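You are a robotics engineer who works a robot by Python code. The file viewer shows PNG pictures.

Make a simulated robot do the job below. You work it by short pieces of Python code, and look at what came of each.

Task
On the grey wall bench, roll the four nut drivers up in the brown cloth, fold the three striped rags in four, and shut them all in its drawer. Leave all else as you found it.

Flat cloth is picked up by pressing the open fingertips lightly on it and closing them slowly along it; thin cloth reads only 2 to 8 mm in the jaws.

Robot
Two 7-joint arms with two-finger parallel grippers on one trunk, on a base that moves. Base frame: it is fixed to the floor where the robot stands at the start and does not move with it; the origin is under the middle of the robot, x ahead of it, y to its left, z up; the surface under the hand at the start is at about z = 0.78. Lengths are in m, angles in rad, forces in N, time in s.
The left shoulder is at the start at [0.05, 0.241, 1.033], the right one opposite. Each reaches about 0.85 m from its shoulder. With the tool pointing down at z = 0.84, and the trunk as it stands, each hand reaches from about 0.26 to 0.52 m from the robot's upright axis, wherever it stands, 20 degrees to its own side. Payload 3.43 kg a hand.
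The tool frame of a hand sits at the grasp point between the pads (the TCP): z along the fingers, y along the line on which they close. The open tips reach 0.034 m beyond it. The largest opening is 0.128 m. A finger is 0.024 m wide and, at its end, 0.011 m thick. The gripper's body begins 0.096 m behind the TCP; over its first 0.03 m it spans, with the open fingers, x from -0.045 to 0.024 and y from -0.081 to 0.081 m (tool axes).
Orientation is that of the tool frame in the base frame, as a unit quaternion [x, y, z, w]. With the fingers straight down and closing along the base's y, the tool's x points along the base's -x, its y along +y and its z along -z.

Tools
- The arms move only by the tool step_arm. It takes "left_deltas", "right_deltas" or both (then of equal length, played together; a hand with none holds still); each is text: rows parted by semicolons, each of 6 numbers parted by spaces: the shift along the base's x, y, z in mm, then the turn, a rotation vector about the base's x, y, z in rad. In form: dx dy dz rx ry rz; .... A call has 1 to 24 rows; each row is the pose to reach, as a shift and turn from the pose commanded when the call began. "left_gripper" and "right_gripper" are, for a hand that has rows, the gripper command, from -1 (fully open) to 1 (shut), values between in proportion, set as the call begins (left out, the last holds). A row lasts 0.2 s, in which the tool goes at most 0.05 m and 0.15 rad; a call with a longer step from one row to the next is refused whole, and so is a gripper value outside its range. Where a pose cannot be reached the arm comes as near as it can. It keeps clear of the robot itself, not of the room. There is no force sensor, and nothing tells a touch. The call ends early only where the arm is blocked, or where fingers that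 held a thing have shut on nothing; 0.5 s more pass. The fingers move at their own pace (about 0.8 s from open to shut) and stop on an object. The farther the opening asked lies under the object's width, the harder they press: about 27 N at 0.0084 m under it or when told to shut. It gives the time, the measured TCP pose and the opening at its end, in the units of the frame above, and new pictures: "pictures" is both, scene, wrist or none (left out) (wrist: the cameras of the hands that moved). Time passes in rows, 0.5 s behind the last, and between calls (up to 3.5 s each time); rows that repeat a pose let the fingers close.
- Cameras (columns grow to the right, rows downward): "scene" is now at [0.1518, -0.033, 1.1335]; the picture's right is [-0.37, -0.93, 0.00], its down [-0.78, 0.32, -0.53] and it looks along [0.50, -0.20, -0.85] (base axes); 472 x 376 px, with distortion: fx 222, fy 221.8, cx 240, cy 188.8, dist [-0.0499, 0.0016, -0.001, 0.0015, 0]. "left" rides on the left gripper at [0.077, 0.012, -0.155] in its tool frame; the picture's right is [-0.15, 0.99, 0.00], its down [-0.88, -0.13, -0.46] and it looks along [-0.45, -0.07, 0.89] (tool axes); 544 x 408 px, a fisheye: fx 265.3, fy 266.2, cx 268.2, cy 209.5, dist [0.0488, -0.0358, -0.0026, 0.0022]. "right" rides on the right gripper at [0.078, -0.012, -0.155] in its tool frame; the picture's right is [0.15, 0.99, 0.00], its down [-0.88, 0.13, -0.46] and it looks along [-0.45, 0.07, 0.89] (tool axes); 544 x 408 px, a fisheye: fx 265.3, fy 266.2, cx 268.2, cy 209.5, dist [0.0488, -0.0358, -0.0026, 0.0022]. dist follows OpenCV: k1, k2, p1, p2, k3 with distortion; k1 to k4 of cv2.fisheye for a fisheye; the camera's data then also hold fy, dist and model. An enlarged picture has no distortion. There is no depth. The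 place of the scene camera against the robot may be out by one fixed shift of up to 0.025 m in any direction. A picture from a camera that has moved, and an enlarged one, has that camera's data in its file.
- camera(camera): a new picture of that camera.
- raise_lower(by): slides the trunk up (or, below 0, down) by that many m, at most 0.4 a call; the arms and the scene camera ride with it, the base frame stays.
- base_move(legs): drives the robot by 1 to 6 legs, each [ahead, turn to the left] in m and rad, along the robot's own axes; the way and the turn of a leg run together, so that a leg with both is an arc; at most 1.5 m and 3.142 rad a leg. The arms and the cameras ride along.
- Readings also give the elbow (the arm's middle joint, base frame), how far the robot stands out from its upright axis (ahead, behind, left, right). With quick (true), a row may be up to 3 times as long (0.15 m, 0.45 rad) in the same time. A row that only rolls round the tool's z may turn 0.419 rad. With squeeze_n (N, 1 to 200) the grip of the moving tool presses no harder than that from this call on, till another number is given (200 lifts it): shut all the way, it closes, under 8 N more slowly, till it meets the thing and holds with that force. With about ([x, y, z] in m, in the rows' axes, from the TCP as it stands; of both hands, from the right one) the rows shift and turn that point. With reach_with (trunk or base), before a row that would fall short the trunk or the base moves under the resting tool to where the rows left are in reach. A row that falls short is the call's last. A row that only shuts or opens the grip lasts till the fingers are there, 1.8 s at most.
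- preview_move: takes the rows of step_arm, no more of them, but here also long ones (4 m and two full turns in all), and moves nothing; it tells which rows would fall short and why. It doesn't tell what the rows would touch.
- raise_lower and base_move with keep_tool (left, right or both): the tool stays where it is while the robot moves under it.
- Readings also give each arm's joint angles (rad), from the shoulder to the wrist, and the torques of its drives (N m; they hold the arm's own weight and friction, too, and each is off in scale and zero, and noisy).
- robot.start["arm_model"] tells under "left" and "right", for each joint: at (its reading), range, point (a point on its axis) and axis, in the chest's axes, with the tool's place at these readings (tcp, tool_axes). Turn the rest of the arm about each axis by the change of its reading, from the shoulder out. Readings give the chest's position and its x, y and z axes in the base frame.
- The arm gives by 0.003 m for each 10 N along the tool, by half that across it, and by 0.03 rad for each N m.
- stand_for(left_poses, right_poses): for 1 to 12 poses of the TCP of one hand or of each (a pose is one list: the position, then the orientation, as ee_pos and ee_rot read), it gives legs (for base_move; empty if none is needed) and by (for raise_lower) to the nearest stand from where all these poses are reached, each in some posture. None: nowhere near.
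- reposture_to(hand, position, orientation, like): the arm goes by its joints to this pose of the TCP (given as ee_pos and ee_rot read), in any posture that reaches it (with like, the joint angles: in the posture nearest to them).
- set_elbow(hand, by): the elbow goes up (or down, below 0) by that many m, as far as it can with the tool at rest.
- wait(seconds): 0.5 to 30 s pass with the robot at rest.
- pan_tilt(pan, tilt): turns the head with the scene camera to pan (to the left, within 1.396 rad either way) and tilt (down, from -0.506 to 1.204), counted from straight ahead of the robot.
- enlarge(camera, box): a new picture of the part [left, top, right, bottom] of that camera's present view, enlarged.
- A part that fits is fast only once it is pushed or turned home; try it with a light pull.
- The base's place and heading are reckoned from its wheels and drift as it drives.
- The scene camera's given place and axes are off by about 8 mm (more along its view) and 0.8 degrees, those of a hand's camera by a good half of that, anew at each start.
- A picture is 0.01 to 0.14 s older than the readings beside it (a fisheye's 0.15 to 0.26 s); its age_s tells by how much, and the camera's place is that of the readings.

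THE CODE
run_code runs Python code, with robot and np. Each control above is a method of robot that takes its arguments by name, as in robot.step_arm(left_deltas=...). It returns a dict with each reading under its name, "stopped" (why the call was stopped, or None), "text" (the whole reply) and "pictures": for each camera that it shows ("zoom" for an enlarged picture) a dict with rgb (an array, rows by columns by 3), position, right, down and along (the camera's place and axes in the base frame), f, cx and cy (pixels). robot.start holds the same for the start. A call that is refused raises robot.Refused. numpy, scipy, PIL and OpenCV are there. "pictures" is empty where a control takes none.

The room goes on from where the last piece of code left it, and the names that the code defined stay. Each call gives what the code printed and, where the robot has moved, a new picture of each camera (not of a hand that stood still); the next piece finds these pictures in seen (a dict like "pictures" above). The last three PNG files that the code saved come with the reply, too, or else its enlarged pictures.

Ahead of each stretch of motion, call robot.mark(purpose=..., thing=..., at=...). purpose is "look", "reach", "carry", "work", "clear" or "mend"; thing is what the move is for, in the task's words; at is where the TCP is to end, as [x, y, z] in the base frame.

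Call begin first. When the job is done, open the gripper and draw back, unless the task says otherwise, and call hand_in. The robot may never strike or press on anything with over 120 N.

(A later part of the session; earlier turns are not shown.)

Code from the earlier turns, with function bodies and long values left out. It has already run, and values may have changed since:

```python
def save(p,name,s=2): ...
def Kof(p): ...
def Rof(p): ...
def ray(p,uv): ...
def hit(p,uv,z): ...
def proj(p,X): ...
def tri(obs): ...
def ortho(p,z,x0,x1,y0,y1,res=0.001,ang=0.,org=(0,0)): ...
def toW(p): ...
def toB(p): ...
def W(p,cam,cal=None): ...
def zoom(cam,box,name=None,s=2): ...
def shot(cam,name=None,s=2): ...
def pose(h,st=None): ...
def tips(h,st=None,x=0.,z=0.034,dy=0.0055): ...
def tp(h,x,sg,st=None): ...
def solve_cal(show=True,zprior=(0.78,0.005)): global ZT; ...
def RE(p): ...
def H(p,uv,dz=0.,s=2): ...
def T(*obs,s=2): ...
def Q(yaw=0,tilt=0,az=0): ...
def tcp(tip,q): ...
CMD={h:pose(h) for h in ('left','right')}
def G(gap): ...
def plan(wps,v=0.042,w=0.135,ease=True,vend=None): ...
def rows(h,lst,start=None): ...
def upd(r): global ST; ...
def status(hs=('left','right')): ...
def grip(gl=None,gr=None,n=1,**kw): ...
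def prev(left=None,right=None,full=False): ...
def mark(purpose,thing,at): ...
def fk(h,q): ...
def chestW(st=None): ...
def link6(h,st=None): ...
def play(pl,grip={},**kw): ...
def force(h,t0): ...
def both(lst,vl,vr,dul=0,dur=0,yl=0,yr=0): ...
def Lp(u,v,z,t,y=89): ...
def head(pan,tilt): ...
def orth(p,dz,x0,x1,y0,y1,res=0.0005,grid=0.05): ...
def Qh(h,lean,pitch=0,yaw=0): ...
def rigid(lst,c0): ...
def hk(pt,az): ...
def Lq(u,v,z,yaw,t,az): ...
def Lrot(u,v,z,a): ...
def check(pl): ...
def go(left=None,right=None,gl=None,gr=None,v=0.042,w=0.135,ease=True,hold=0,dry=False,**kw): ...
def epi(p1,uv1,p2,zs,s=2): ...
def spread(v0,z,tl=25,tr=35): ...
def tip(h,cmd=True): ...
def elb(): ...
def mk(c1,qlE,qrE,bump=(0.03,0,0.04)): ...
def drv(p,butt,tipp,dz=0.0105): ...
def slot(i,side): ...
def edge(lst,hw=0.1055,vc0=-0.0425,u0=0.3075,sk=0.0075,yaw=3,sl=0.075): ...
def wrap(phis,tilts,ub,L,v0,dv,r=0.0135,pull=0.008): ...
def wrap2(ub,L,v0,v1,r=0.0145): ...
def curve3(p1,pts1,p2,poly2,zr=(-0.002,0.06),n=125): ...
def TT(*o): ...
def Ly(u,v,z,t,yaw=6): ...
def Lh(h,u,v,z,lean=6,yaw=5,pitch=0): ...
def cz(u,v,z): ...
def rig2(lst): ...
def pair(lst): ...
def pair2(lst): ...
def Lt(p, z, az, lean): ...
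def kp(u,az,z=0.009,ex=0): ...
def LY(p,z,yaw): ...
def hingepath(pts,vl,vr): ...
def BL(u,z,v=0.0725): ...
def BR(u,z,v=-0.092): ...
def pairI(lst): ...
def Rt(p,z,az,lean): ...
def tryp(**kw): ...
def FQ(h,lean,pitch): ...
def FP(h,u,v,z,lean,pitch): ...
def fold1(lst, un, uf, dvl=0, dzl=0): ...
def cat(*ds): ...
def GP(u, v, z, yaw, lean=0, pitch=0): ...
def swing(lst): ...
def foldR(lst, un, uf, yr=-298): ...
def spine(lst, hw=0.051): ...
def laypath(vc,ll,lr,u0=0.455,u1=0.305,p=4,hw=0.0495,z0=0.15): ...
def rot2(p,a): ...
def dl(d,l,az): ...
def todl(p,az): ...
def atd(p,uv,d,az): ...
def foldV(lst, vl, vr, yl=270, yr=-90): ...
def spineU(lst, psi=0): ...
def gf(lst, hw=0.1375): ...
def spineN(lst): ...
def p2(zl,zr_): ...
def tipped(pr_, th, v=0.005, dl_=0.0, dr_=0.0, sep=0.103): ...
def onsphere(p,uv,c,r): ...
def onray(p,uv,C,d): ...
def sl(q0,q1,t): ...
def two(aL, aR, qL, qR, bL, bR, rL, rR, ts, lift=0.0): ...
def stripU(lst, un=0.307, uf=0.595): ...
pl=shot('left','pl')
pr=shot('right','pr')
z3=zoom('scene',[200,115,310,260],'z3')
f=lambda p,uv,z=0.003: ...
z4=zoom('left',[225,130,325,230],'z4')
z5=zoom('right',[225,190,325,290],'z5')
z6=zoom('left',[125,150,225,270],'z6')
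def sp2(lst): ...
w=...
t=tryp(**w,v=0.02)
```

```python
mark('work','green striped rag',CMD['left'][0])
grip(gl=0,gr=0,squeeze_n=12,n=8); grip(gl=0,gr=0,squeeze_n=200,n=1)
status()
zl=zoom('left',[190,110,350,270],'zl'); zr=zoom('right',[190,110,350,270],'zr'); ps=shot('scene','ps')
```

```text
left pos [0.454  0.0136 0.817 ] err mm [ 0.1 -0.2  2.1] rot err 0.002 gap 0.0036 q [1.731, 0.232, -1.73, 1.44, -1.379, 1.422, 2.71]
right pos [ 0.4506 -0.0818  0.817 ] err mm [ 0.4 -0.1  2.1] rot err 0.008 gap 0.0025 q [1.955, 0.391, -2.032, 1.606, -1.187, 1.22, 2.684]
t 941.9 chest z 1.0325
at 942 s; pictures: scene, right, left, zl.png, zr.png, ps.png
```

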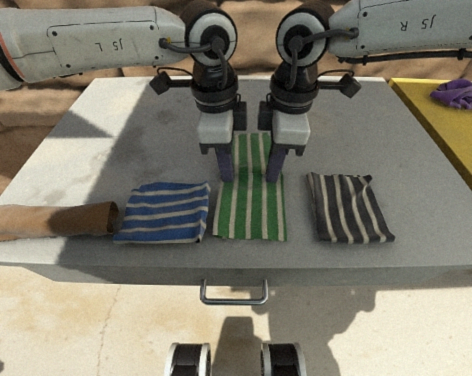

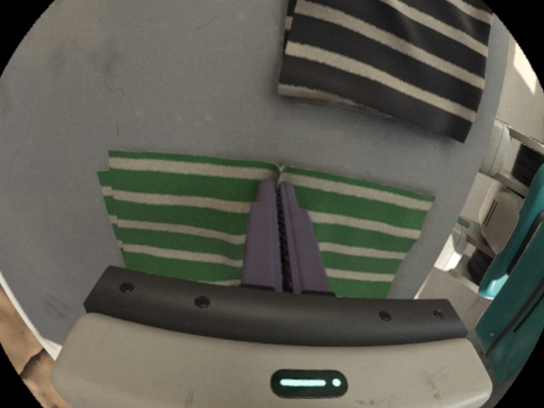

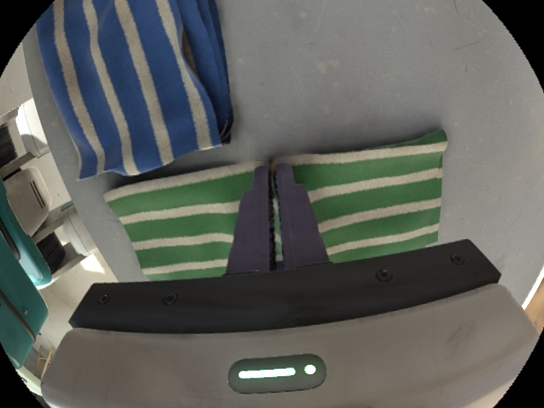

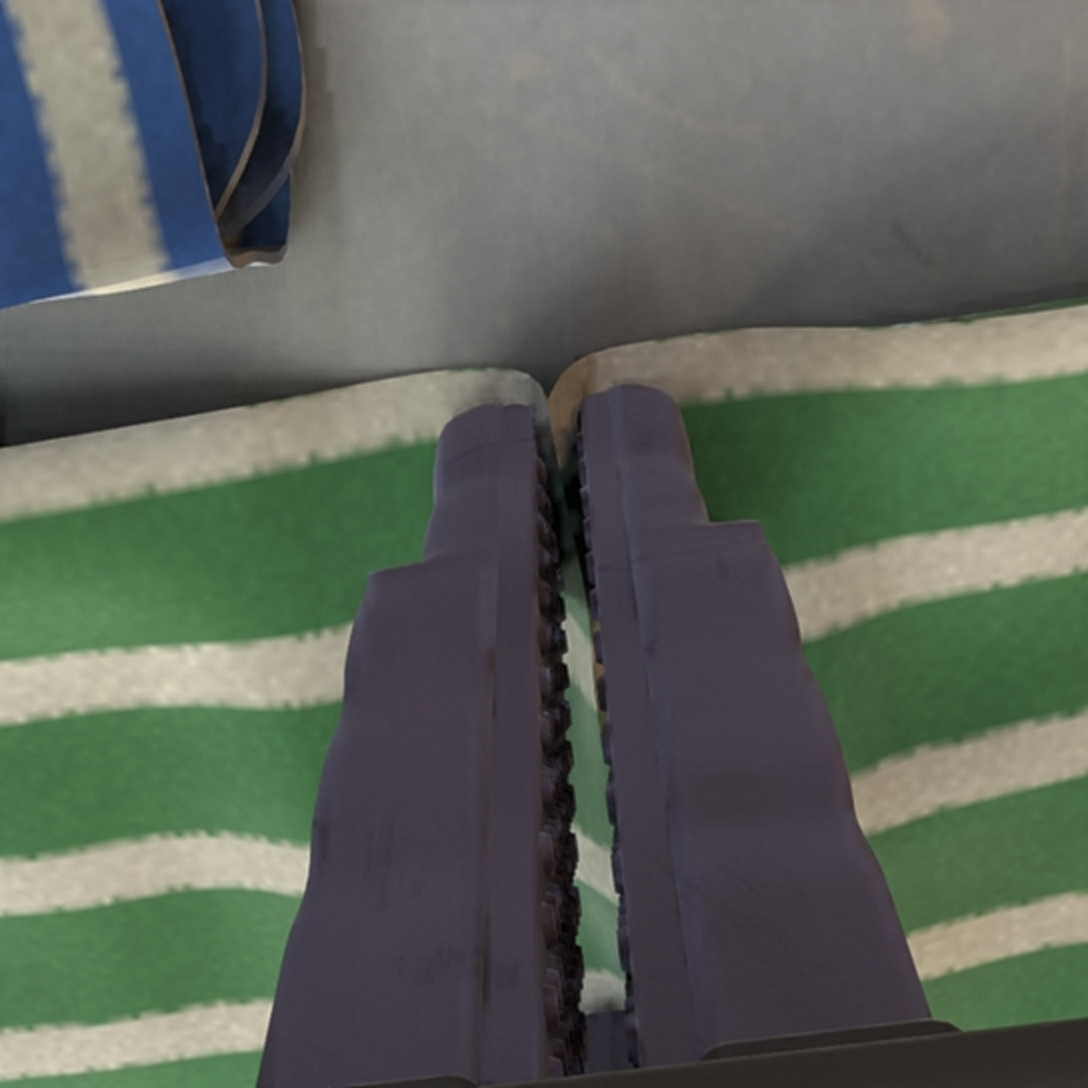

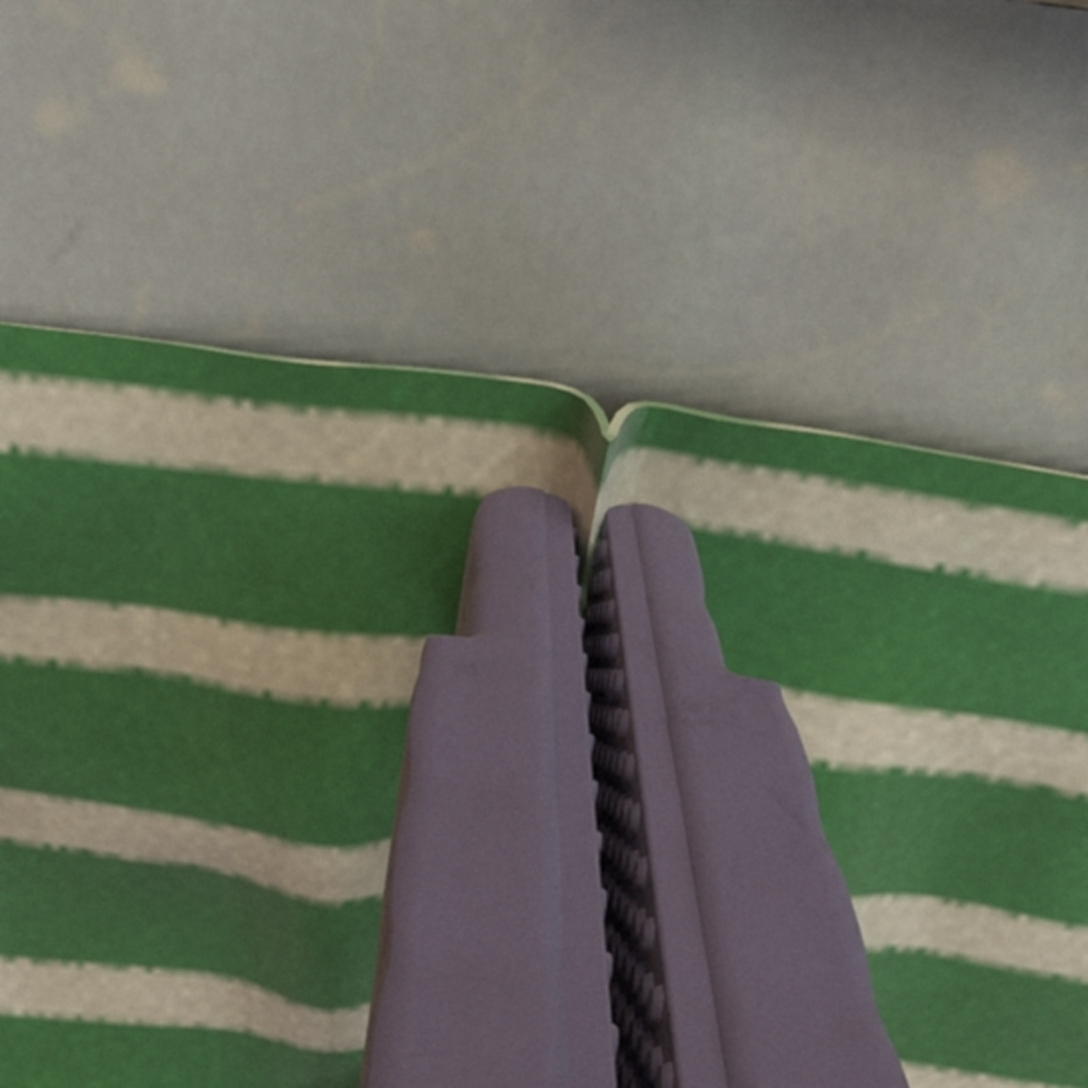

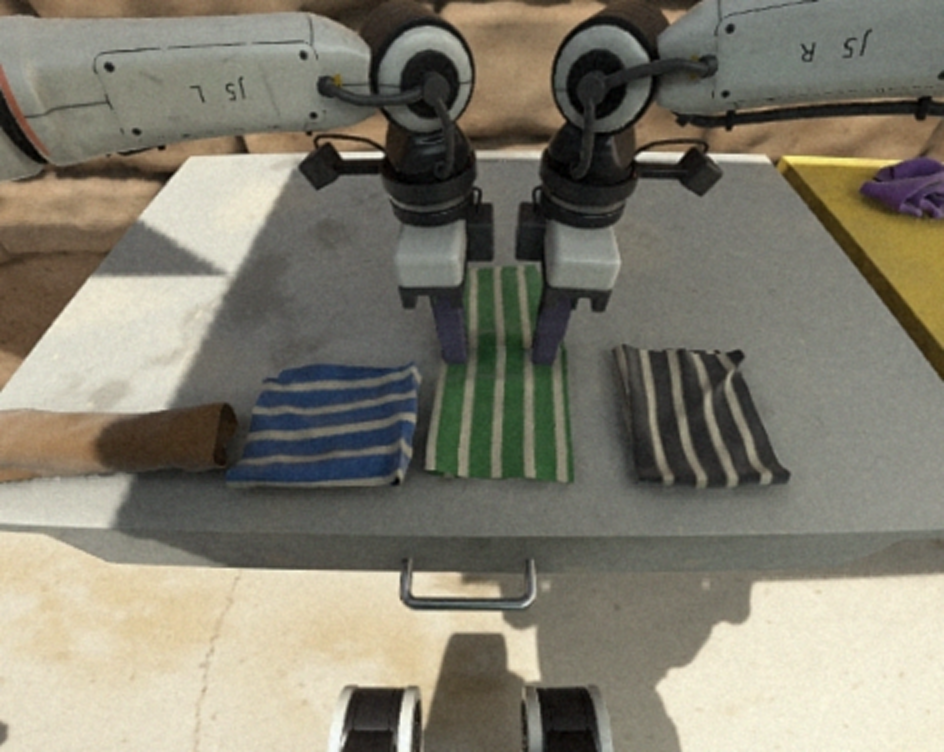

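```python
z1=zoom('right',[80,130,200,280],'z1'); z2=zoom('right',[350,170,460,300],'z2'); z3=zoom('scene',[200,150,310,260],'z3')
```

```text
at 942 s; pictures: z1.png, z2.png, z3.png
```

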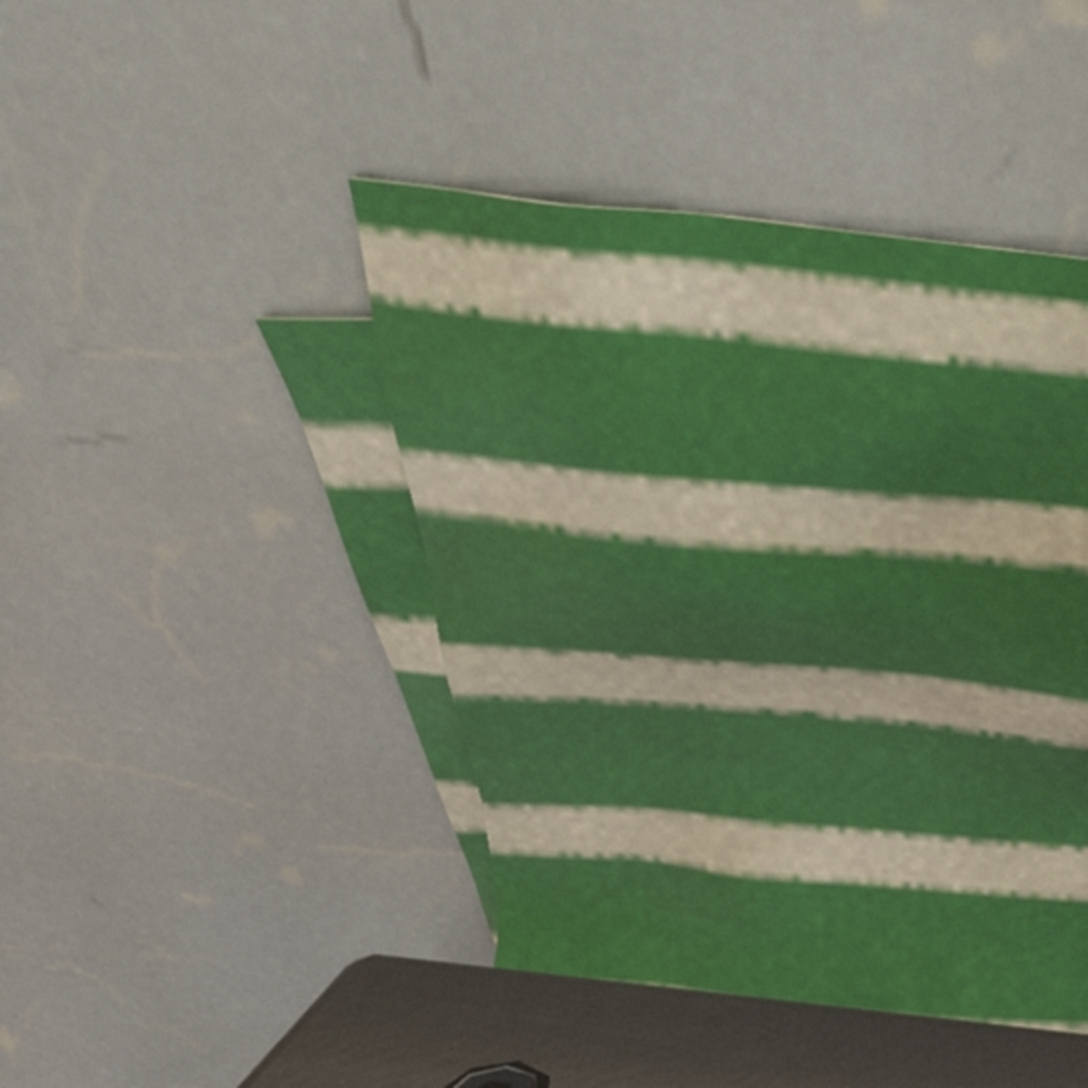

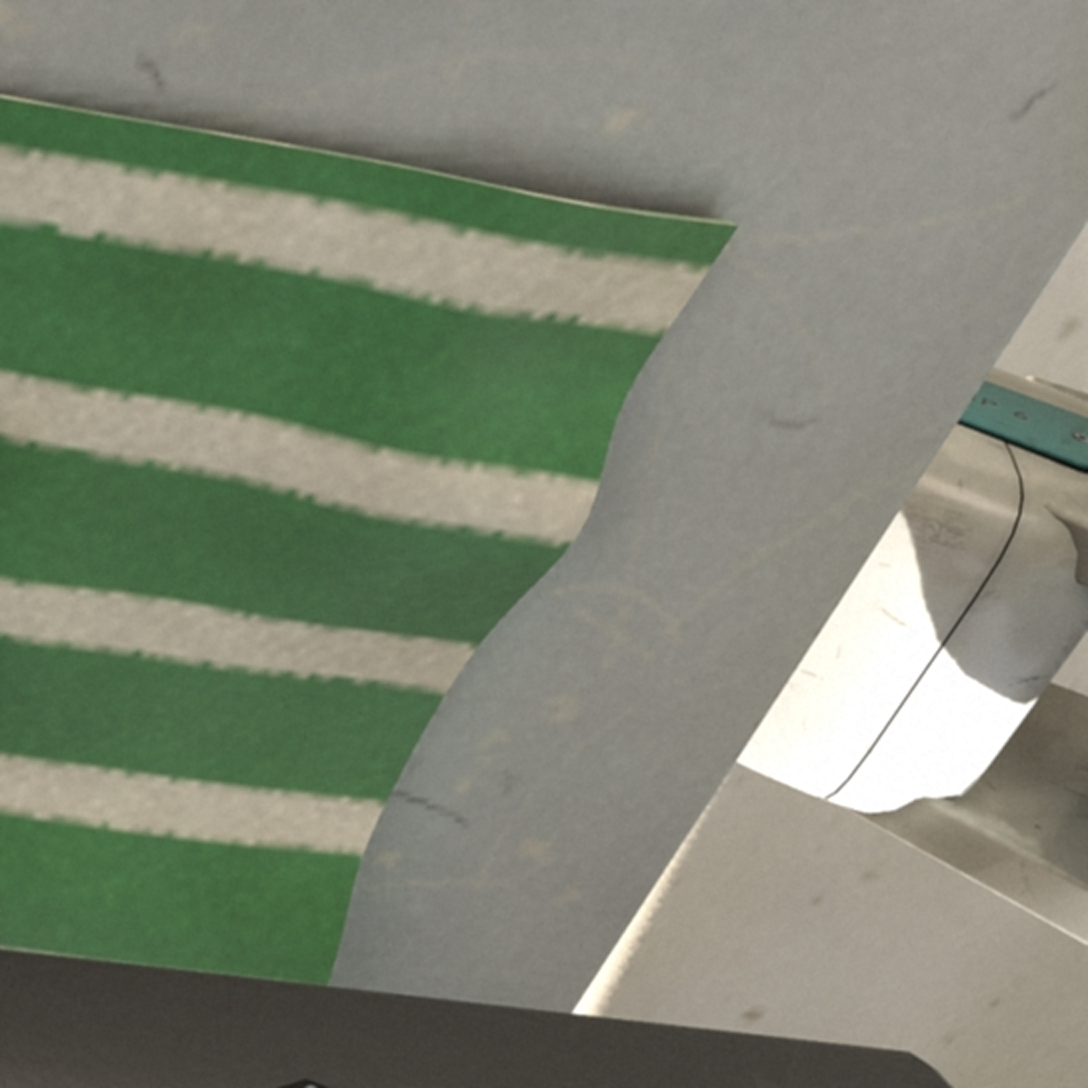

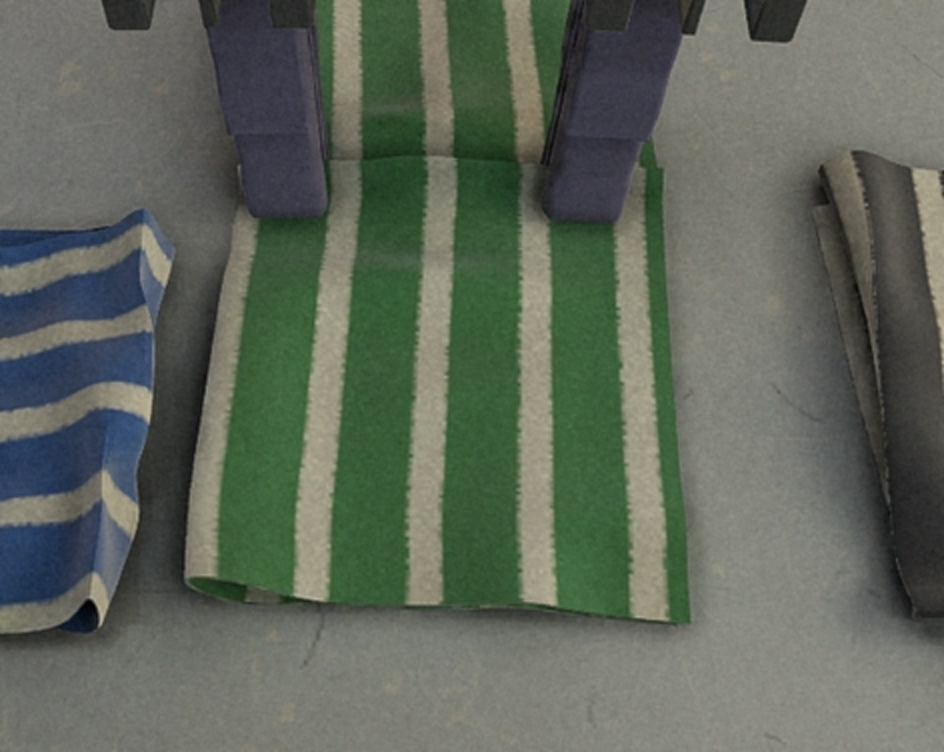

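```python
print('top far',f(z1,(350,178),0.002),'was 0.6061 -0.1085')
print('low far',f(z1,(258,320),0.001),f(z1,(372,318),0.001),'was 0.6158 -0.0857')
print('top near',f(z2,(737,227),0.003),'was 0.2915 -0.098')
print('near fold',f(z3,(186,580),0.008),'was 0.2997 0.0322')
print('hump',TT((z2,(590,515)),(z3,(540,604))))
z7=zoom('scene',[205,220,295,250],'z7')
```

```text
top far [ 0.592 -0.105] was 0.6061 -0.1085
low far [ 0.6086 -0.0845] [ 0.594  -0.0864] was 0.6158 -0.0857
top near [ 0.3061 -0.0949] was 0.2915 -0.098
near fold [0.3167 0.0346] was 0.2997 0.0322
hump (array([ 0.3095, -0.0563,  0.008 ]), array([0., 0.]))
at 942 s; pictures: z7.png
```

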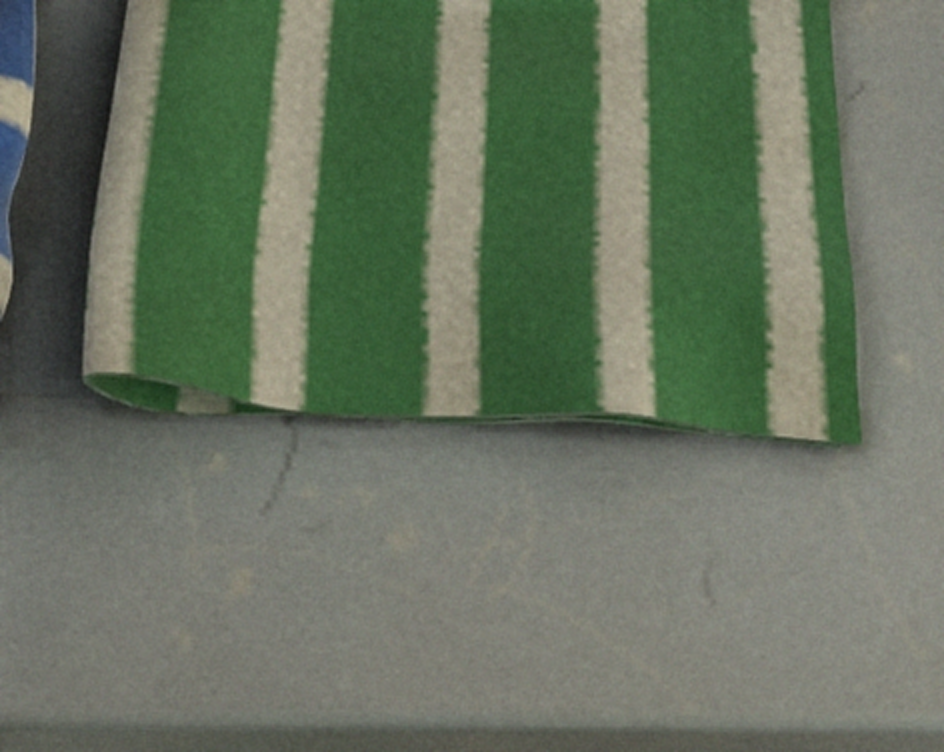

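```python
w=sp2([(0.452,-0.034,0.036,3,-3,0,0.046,-2.3)])
go(**w,v=0.012)
status()
zr=zoom('right',[170,70,390,290],'zr'); z1=zoom('scene',[200,115,320,255],'z1')
```

```text
left pos [0.4536 0.0139 0.8482] err mm [-0.2  0.1 -0.3] rot err 0.003 gap 0.0036 q [1.778, 0.234, -1.696, 1.428, -1.337, 1.477, 2.702]
right pos [ 0.4502 -0.0823  0.8479] err mm [ 0.1 -0.6 -0.6] rot err 0.004 gap 0.0025 q [2.002, 0.398, -1.998, 1.595, -1.145, 1.281, 2.67]
t 943.1 chest z 1.0325
at 943 s; pictures: scene, right, left, zr.png, z1.png
```

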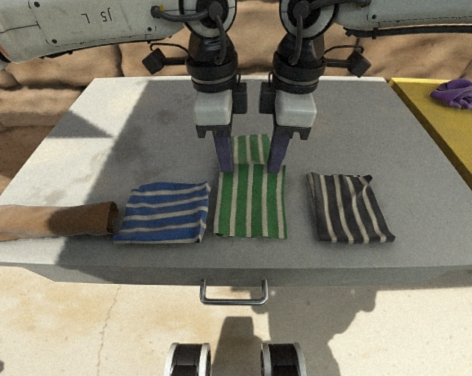

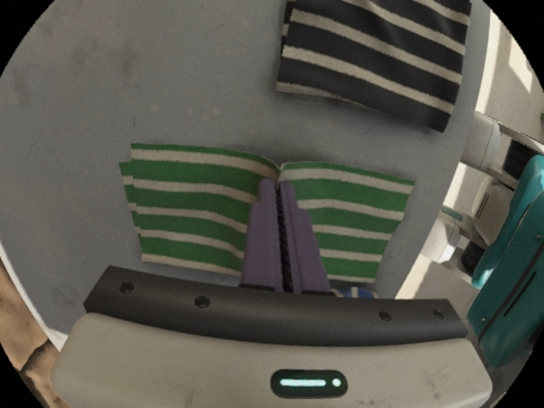

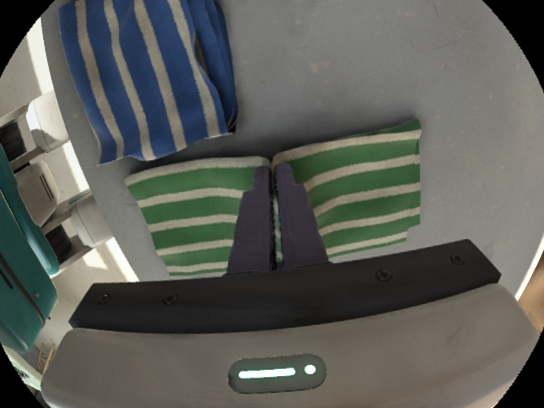

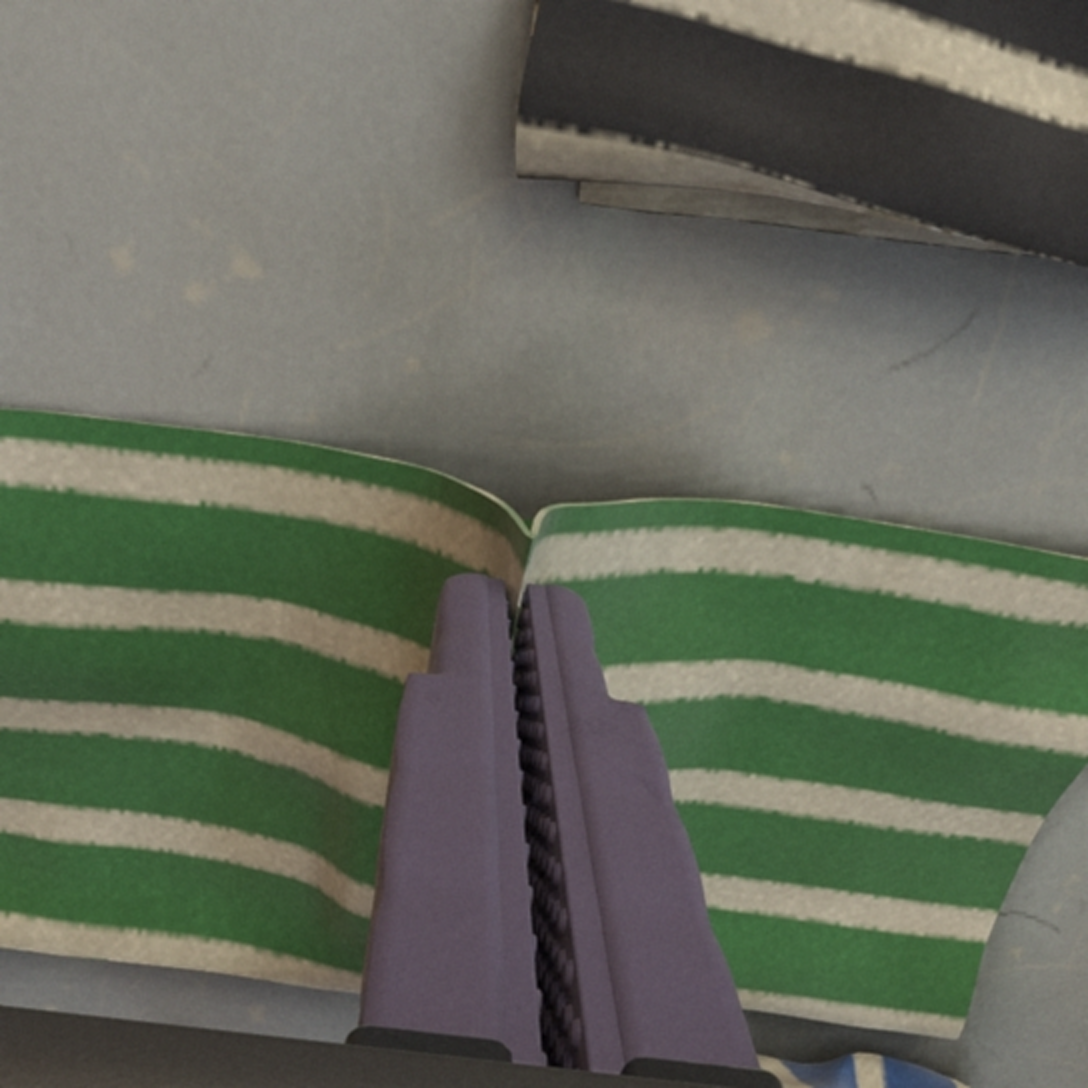

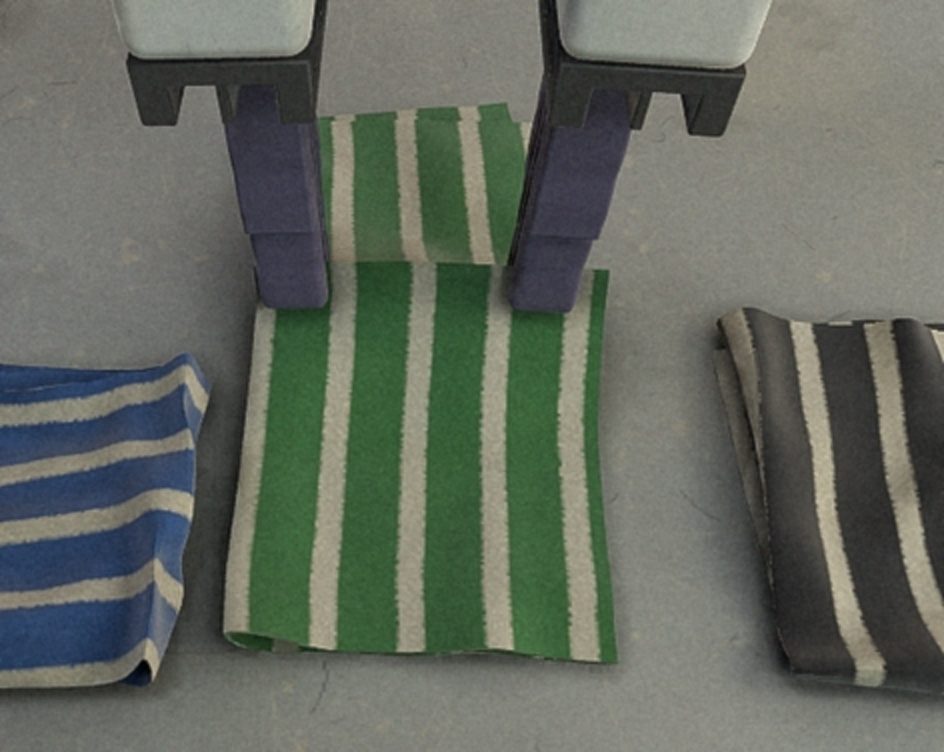

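```python
z2=zoom('right',[100,120,220,270],'z2'); z7=zoom('scene',[205,215,295,250],'z7')
```

```text
at 943 s; pictures: z2.png, z7.png
```

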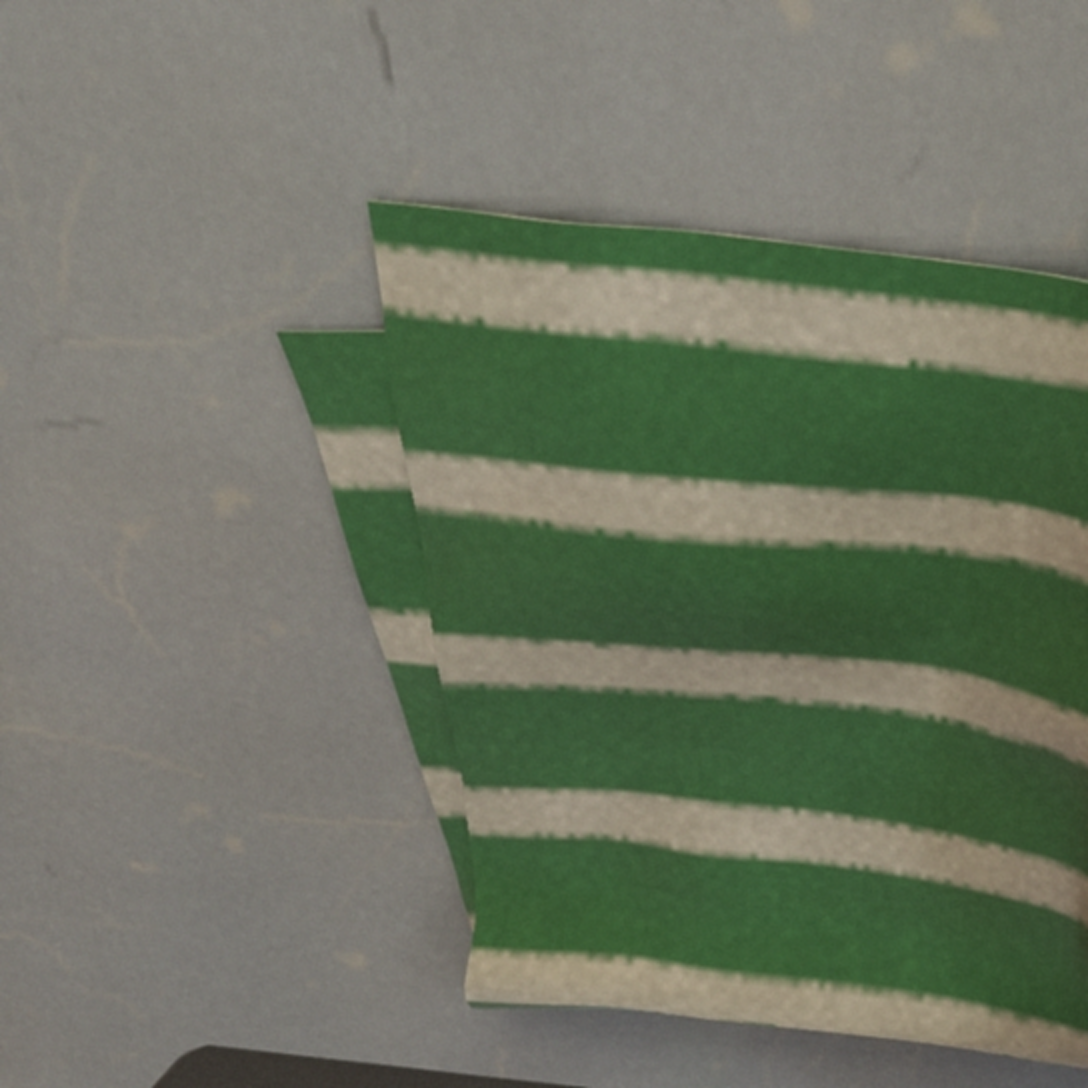

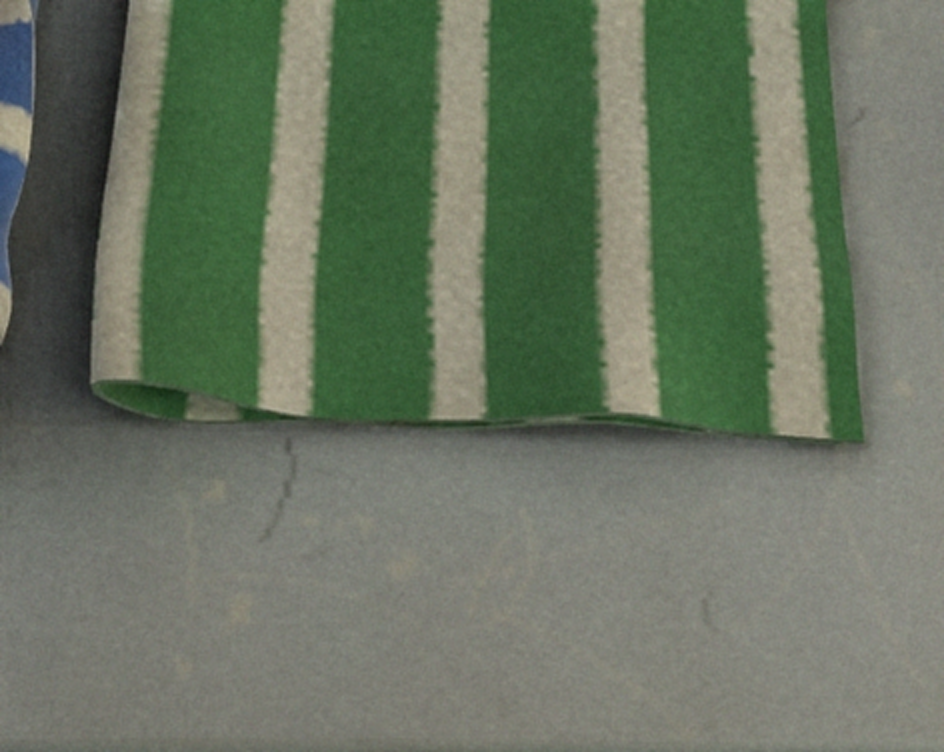

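```python
print('top far',f(z2,(369,202),0.002),'was 0.592 -0.105')
print('low far',f(z2,(278,332),0.001),f(z2,(385,331),0.001),'was 0.6086 -0.0845')
print('top near',f(z7,(864,442),0.003),'was 0.3061')
print('ridge end',TT((zr,(532,532)),(z1,(609,270))))
print(curve3(z1,[(600,400),(604,500)],zr,[(540,510),(650,498),(800,510),(1000,543),(1088,556)],zr=(-0.002,0.05)).shape)
```

```text
top far [ 0.5858 -0.1026] was 0.592 -0.105
low far [ 0.6022 -0.0822] [ 0.5873 -0.084 ] was 0.6086 -0.0845
top near [ 0.3113 -0.0965] was 0.3061
ridge end (array([ 0.4502, -0.1053,  0.0445]), array([0.4, 0.4]))
(600, 400) [ 0.4156 -0.1025  0.0102] px 0.8 sens 3.1 px/mm
(604, 500) [ 0.3745 -0.0997  0.0043] px 1.5 sens 3.0 px/mm
(2, 3)
at 943 s; pictures: none, as the robot has not moved
```

```python
mark('mend','green striped rag',GP(0.450,-0.079,0.015,-272.3,-3,0)[0])
grip(gr=0.046,n=2)
z2=zoom('right',[170,70,390,290],'z2')
go(right=[GP(0.450,-0.079,0.014,-272.3,-4,0)],v=0.012)
status(['right'])
zr=zoom('right',[170,70,390,290],'zr'); z1=zoom('scene',[200,115,320,255],'z1')
```

```text
right pos [ 0.4504 -0.082   0.8265] err mm [ 0.4 -0.6  0. ] rot err 0.004 gap 0.0461 q [1.963, 0.407, -2.012, 1.609, -1.175, 1.232, 2.676]
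t 945.7 chest z 1.0325
at 946 s; pictures: scene, right, z2.png, zr.png, z1.png
```

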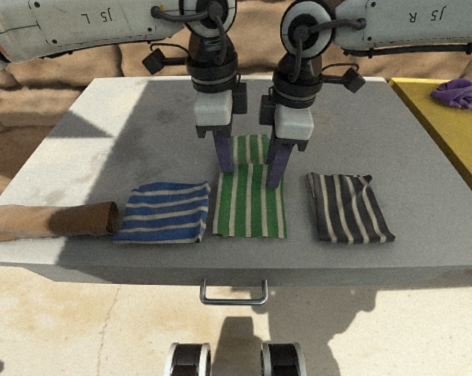

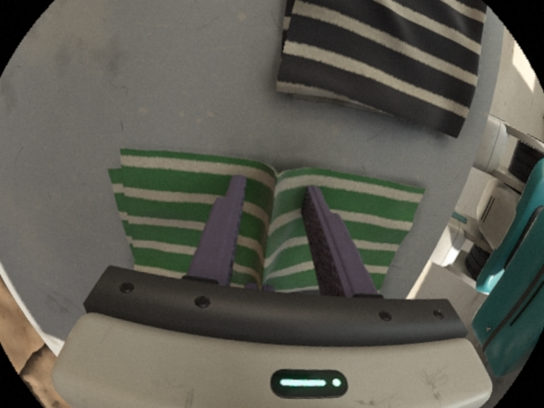

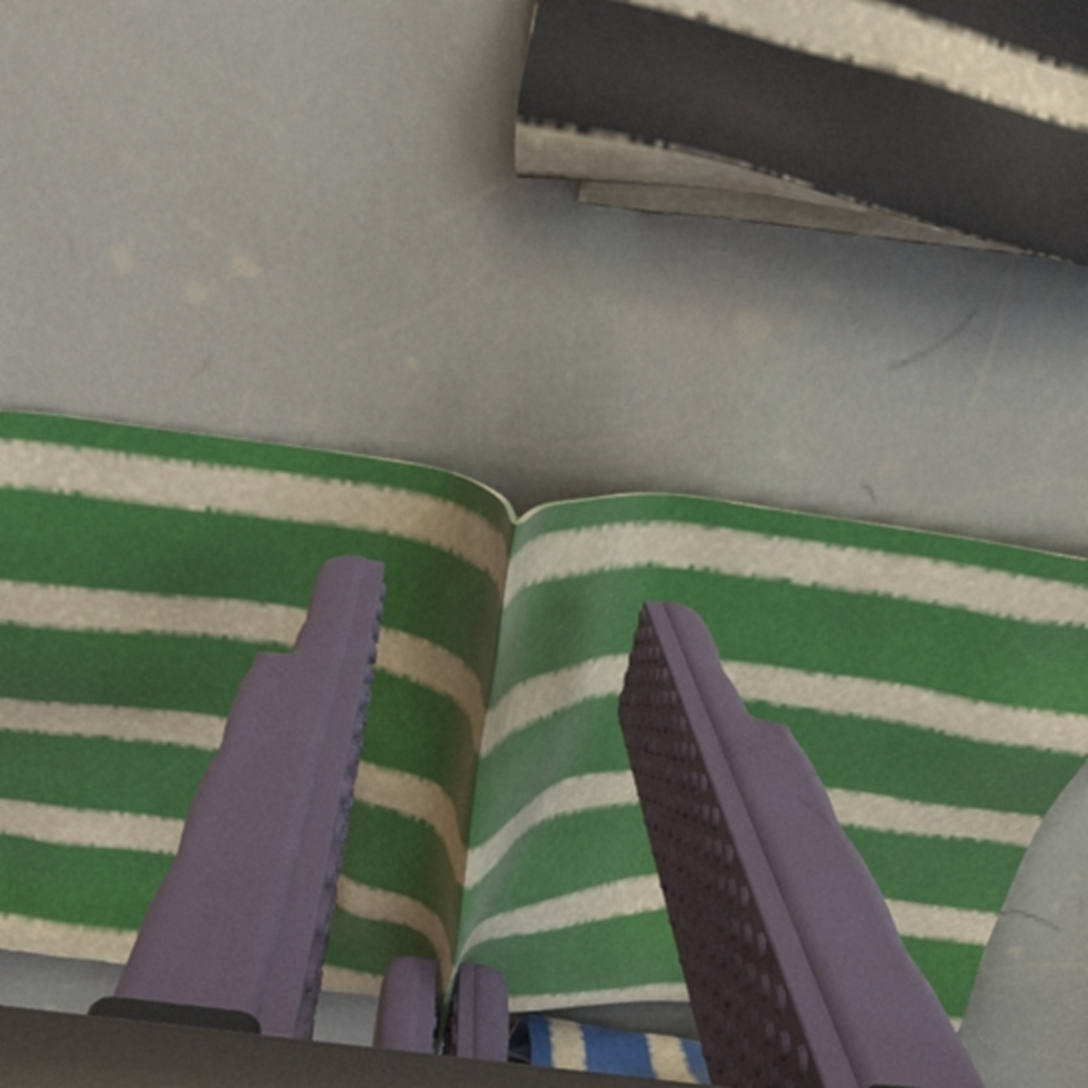

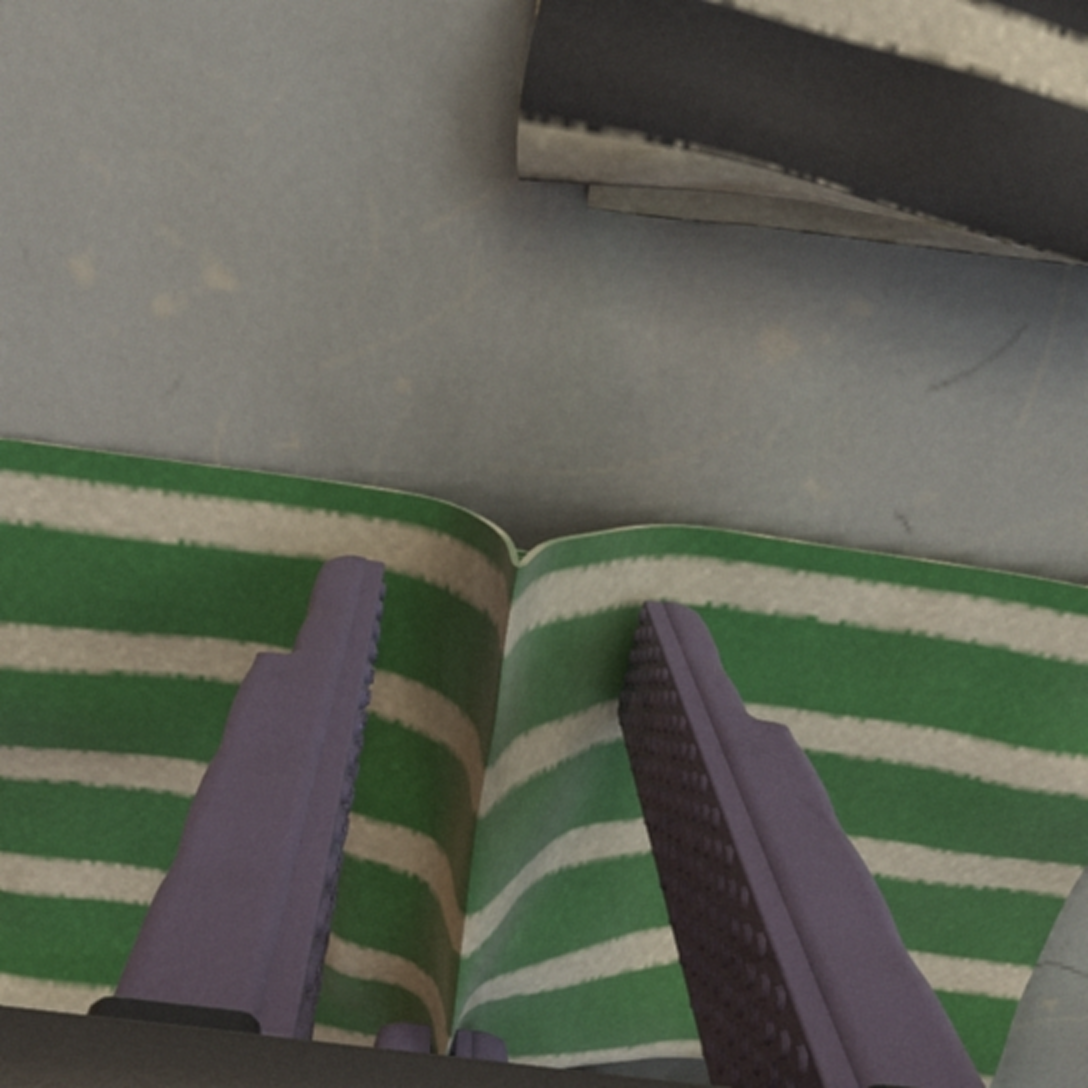

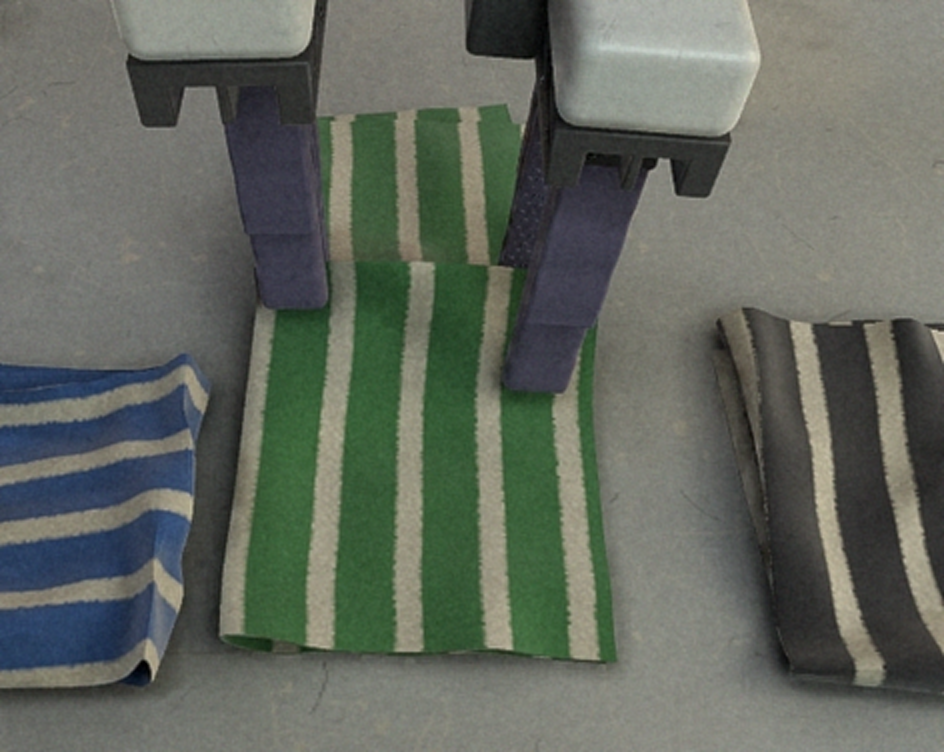

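```python
grip(gr=0,squeeze_n=12,n=8); grip(gr=0,squeeze_n=200,n=1)
status()
zr=zoom('right',[170,70,390,290],'zr'); z1=zoom('scene',[200,115,320,255],'z1')
```

```text
left pos [0.4536 0.0139 0.8479] err mm [-0.2  0.1 -0.6] rot err 0.002 gap 0.0036 q [1.778, 0.234, -1.696, 1.429, -1.339, 1.477, 2.704]
right pos [ 0.4501 -0.0817  0.8266] err mm [ 0.1 -0.3  0.1] rot err 0.006 gap 0.0032 q [1.965, 0.407, -2.012, 1.611, -1.175, 1.23, 2.677]
t 950.4 chest z 1.0325
at 950 s; pictures: scene, right, zr.png, z1.png
```

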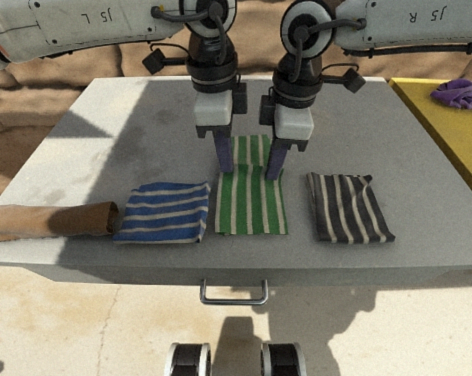

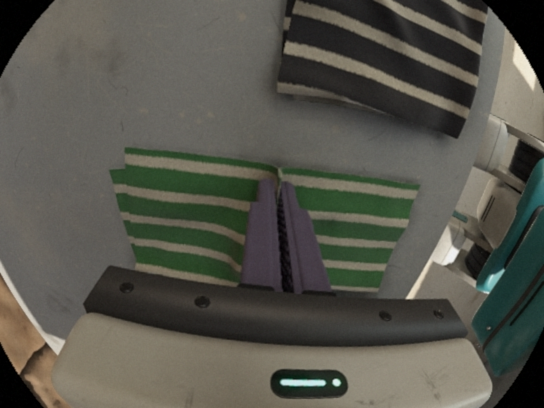

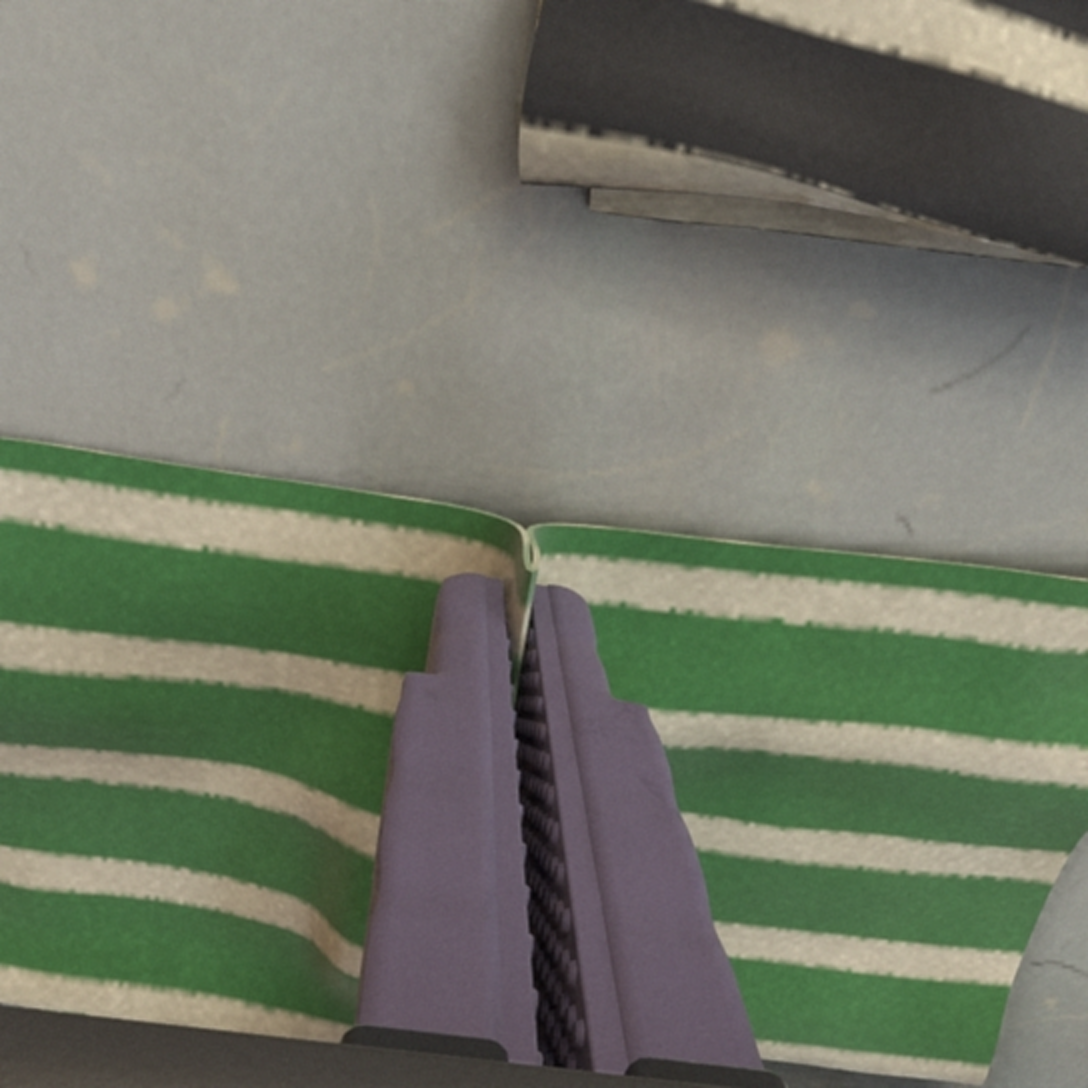

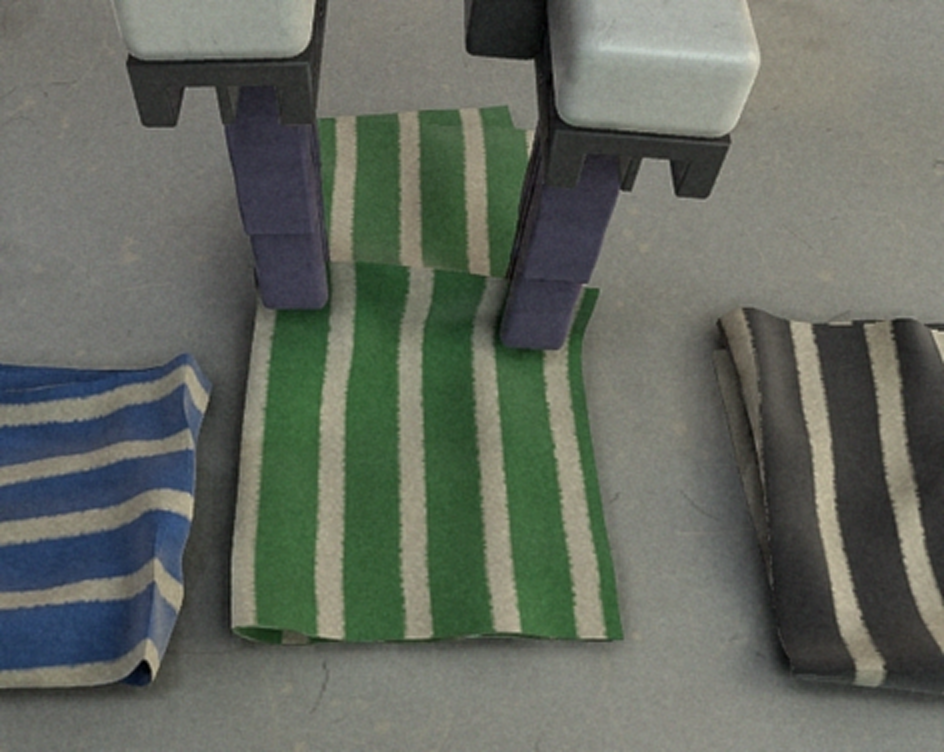

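```python
print('ridge end',TT((zr,(530,568)),(z1,(598,289))))
def sp3(lst,dz=0.0):
    # (uc,vc,z,leanL,leanR,pitch,hw,psi), right hand dz lower
    d=sp2(lst); d['right']=[(p-[0,0,dz],q) for p,q in d['right']]; return d
w=sp3([(0.452,-0.0335,0.05,3,-4,0,0.0455,-2.3),(0.452,-0.0335,0.10,3,-4,0,0.0455,-2.3)],0.010)
mark('work','green striped rag',w['left'][-1][0])
go(**w,v=0.02)
status()
zr=zoom('right',[170,70,390,290],'zr'); z1=zoom('scene',[190,100,330,255],'z1')
```

```text
ridge end (array([ 0.4505, -0.1026,  0.0338]), array([0.4, 0.4]))
left pos [0.4536 0.0143 0.9123] err mm [-0.3  0.5 -0.2] rot err 0.003 gap 0.0036 q [1.874, 0.22, -1.632, 1.368, -1.258, 1.59, 2.677]
right pos [ 0.4504 -0.0821  0.9023] err mm [ 0.2 -0.7 -0.2] rot err 0.006 gap 0.0032 q [2.089, 0.407, -1.957, 1.555, -1.054, 1.368, 2.63]
t 951.8 chest z 1.0318
at 952 s; pictures: scene, right, left, zr.png, z1.png
```

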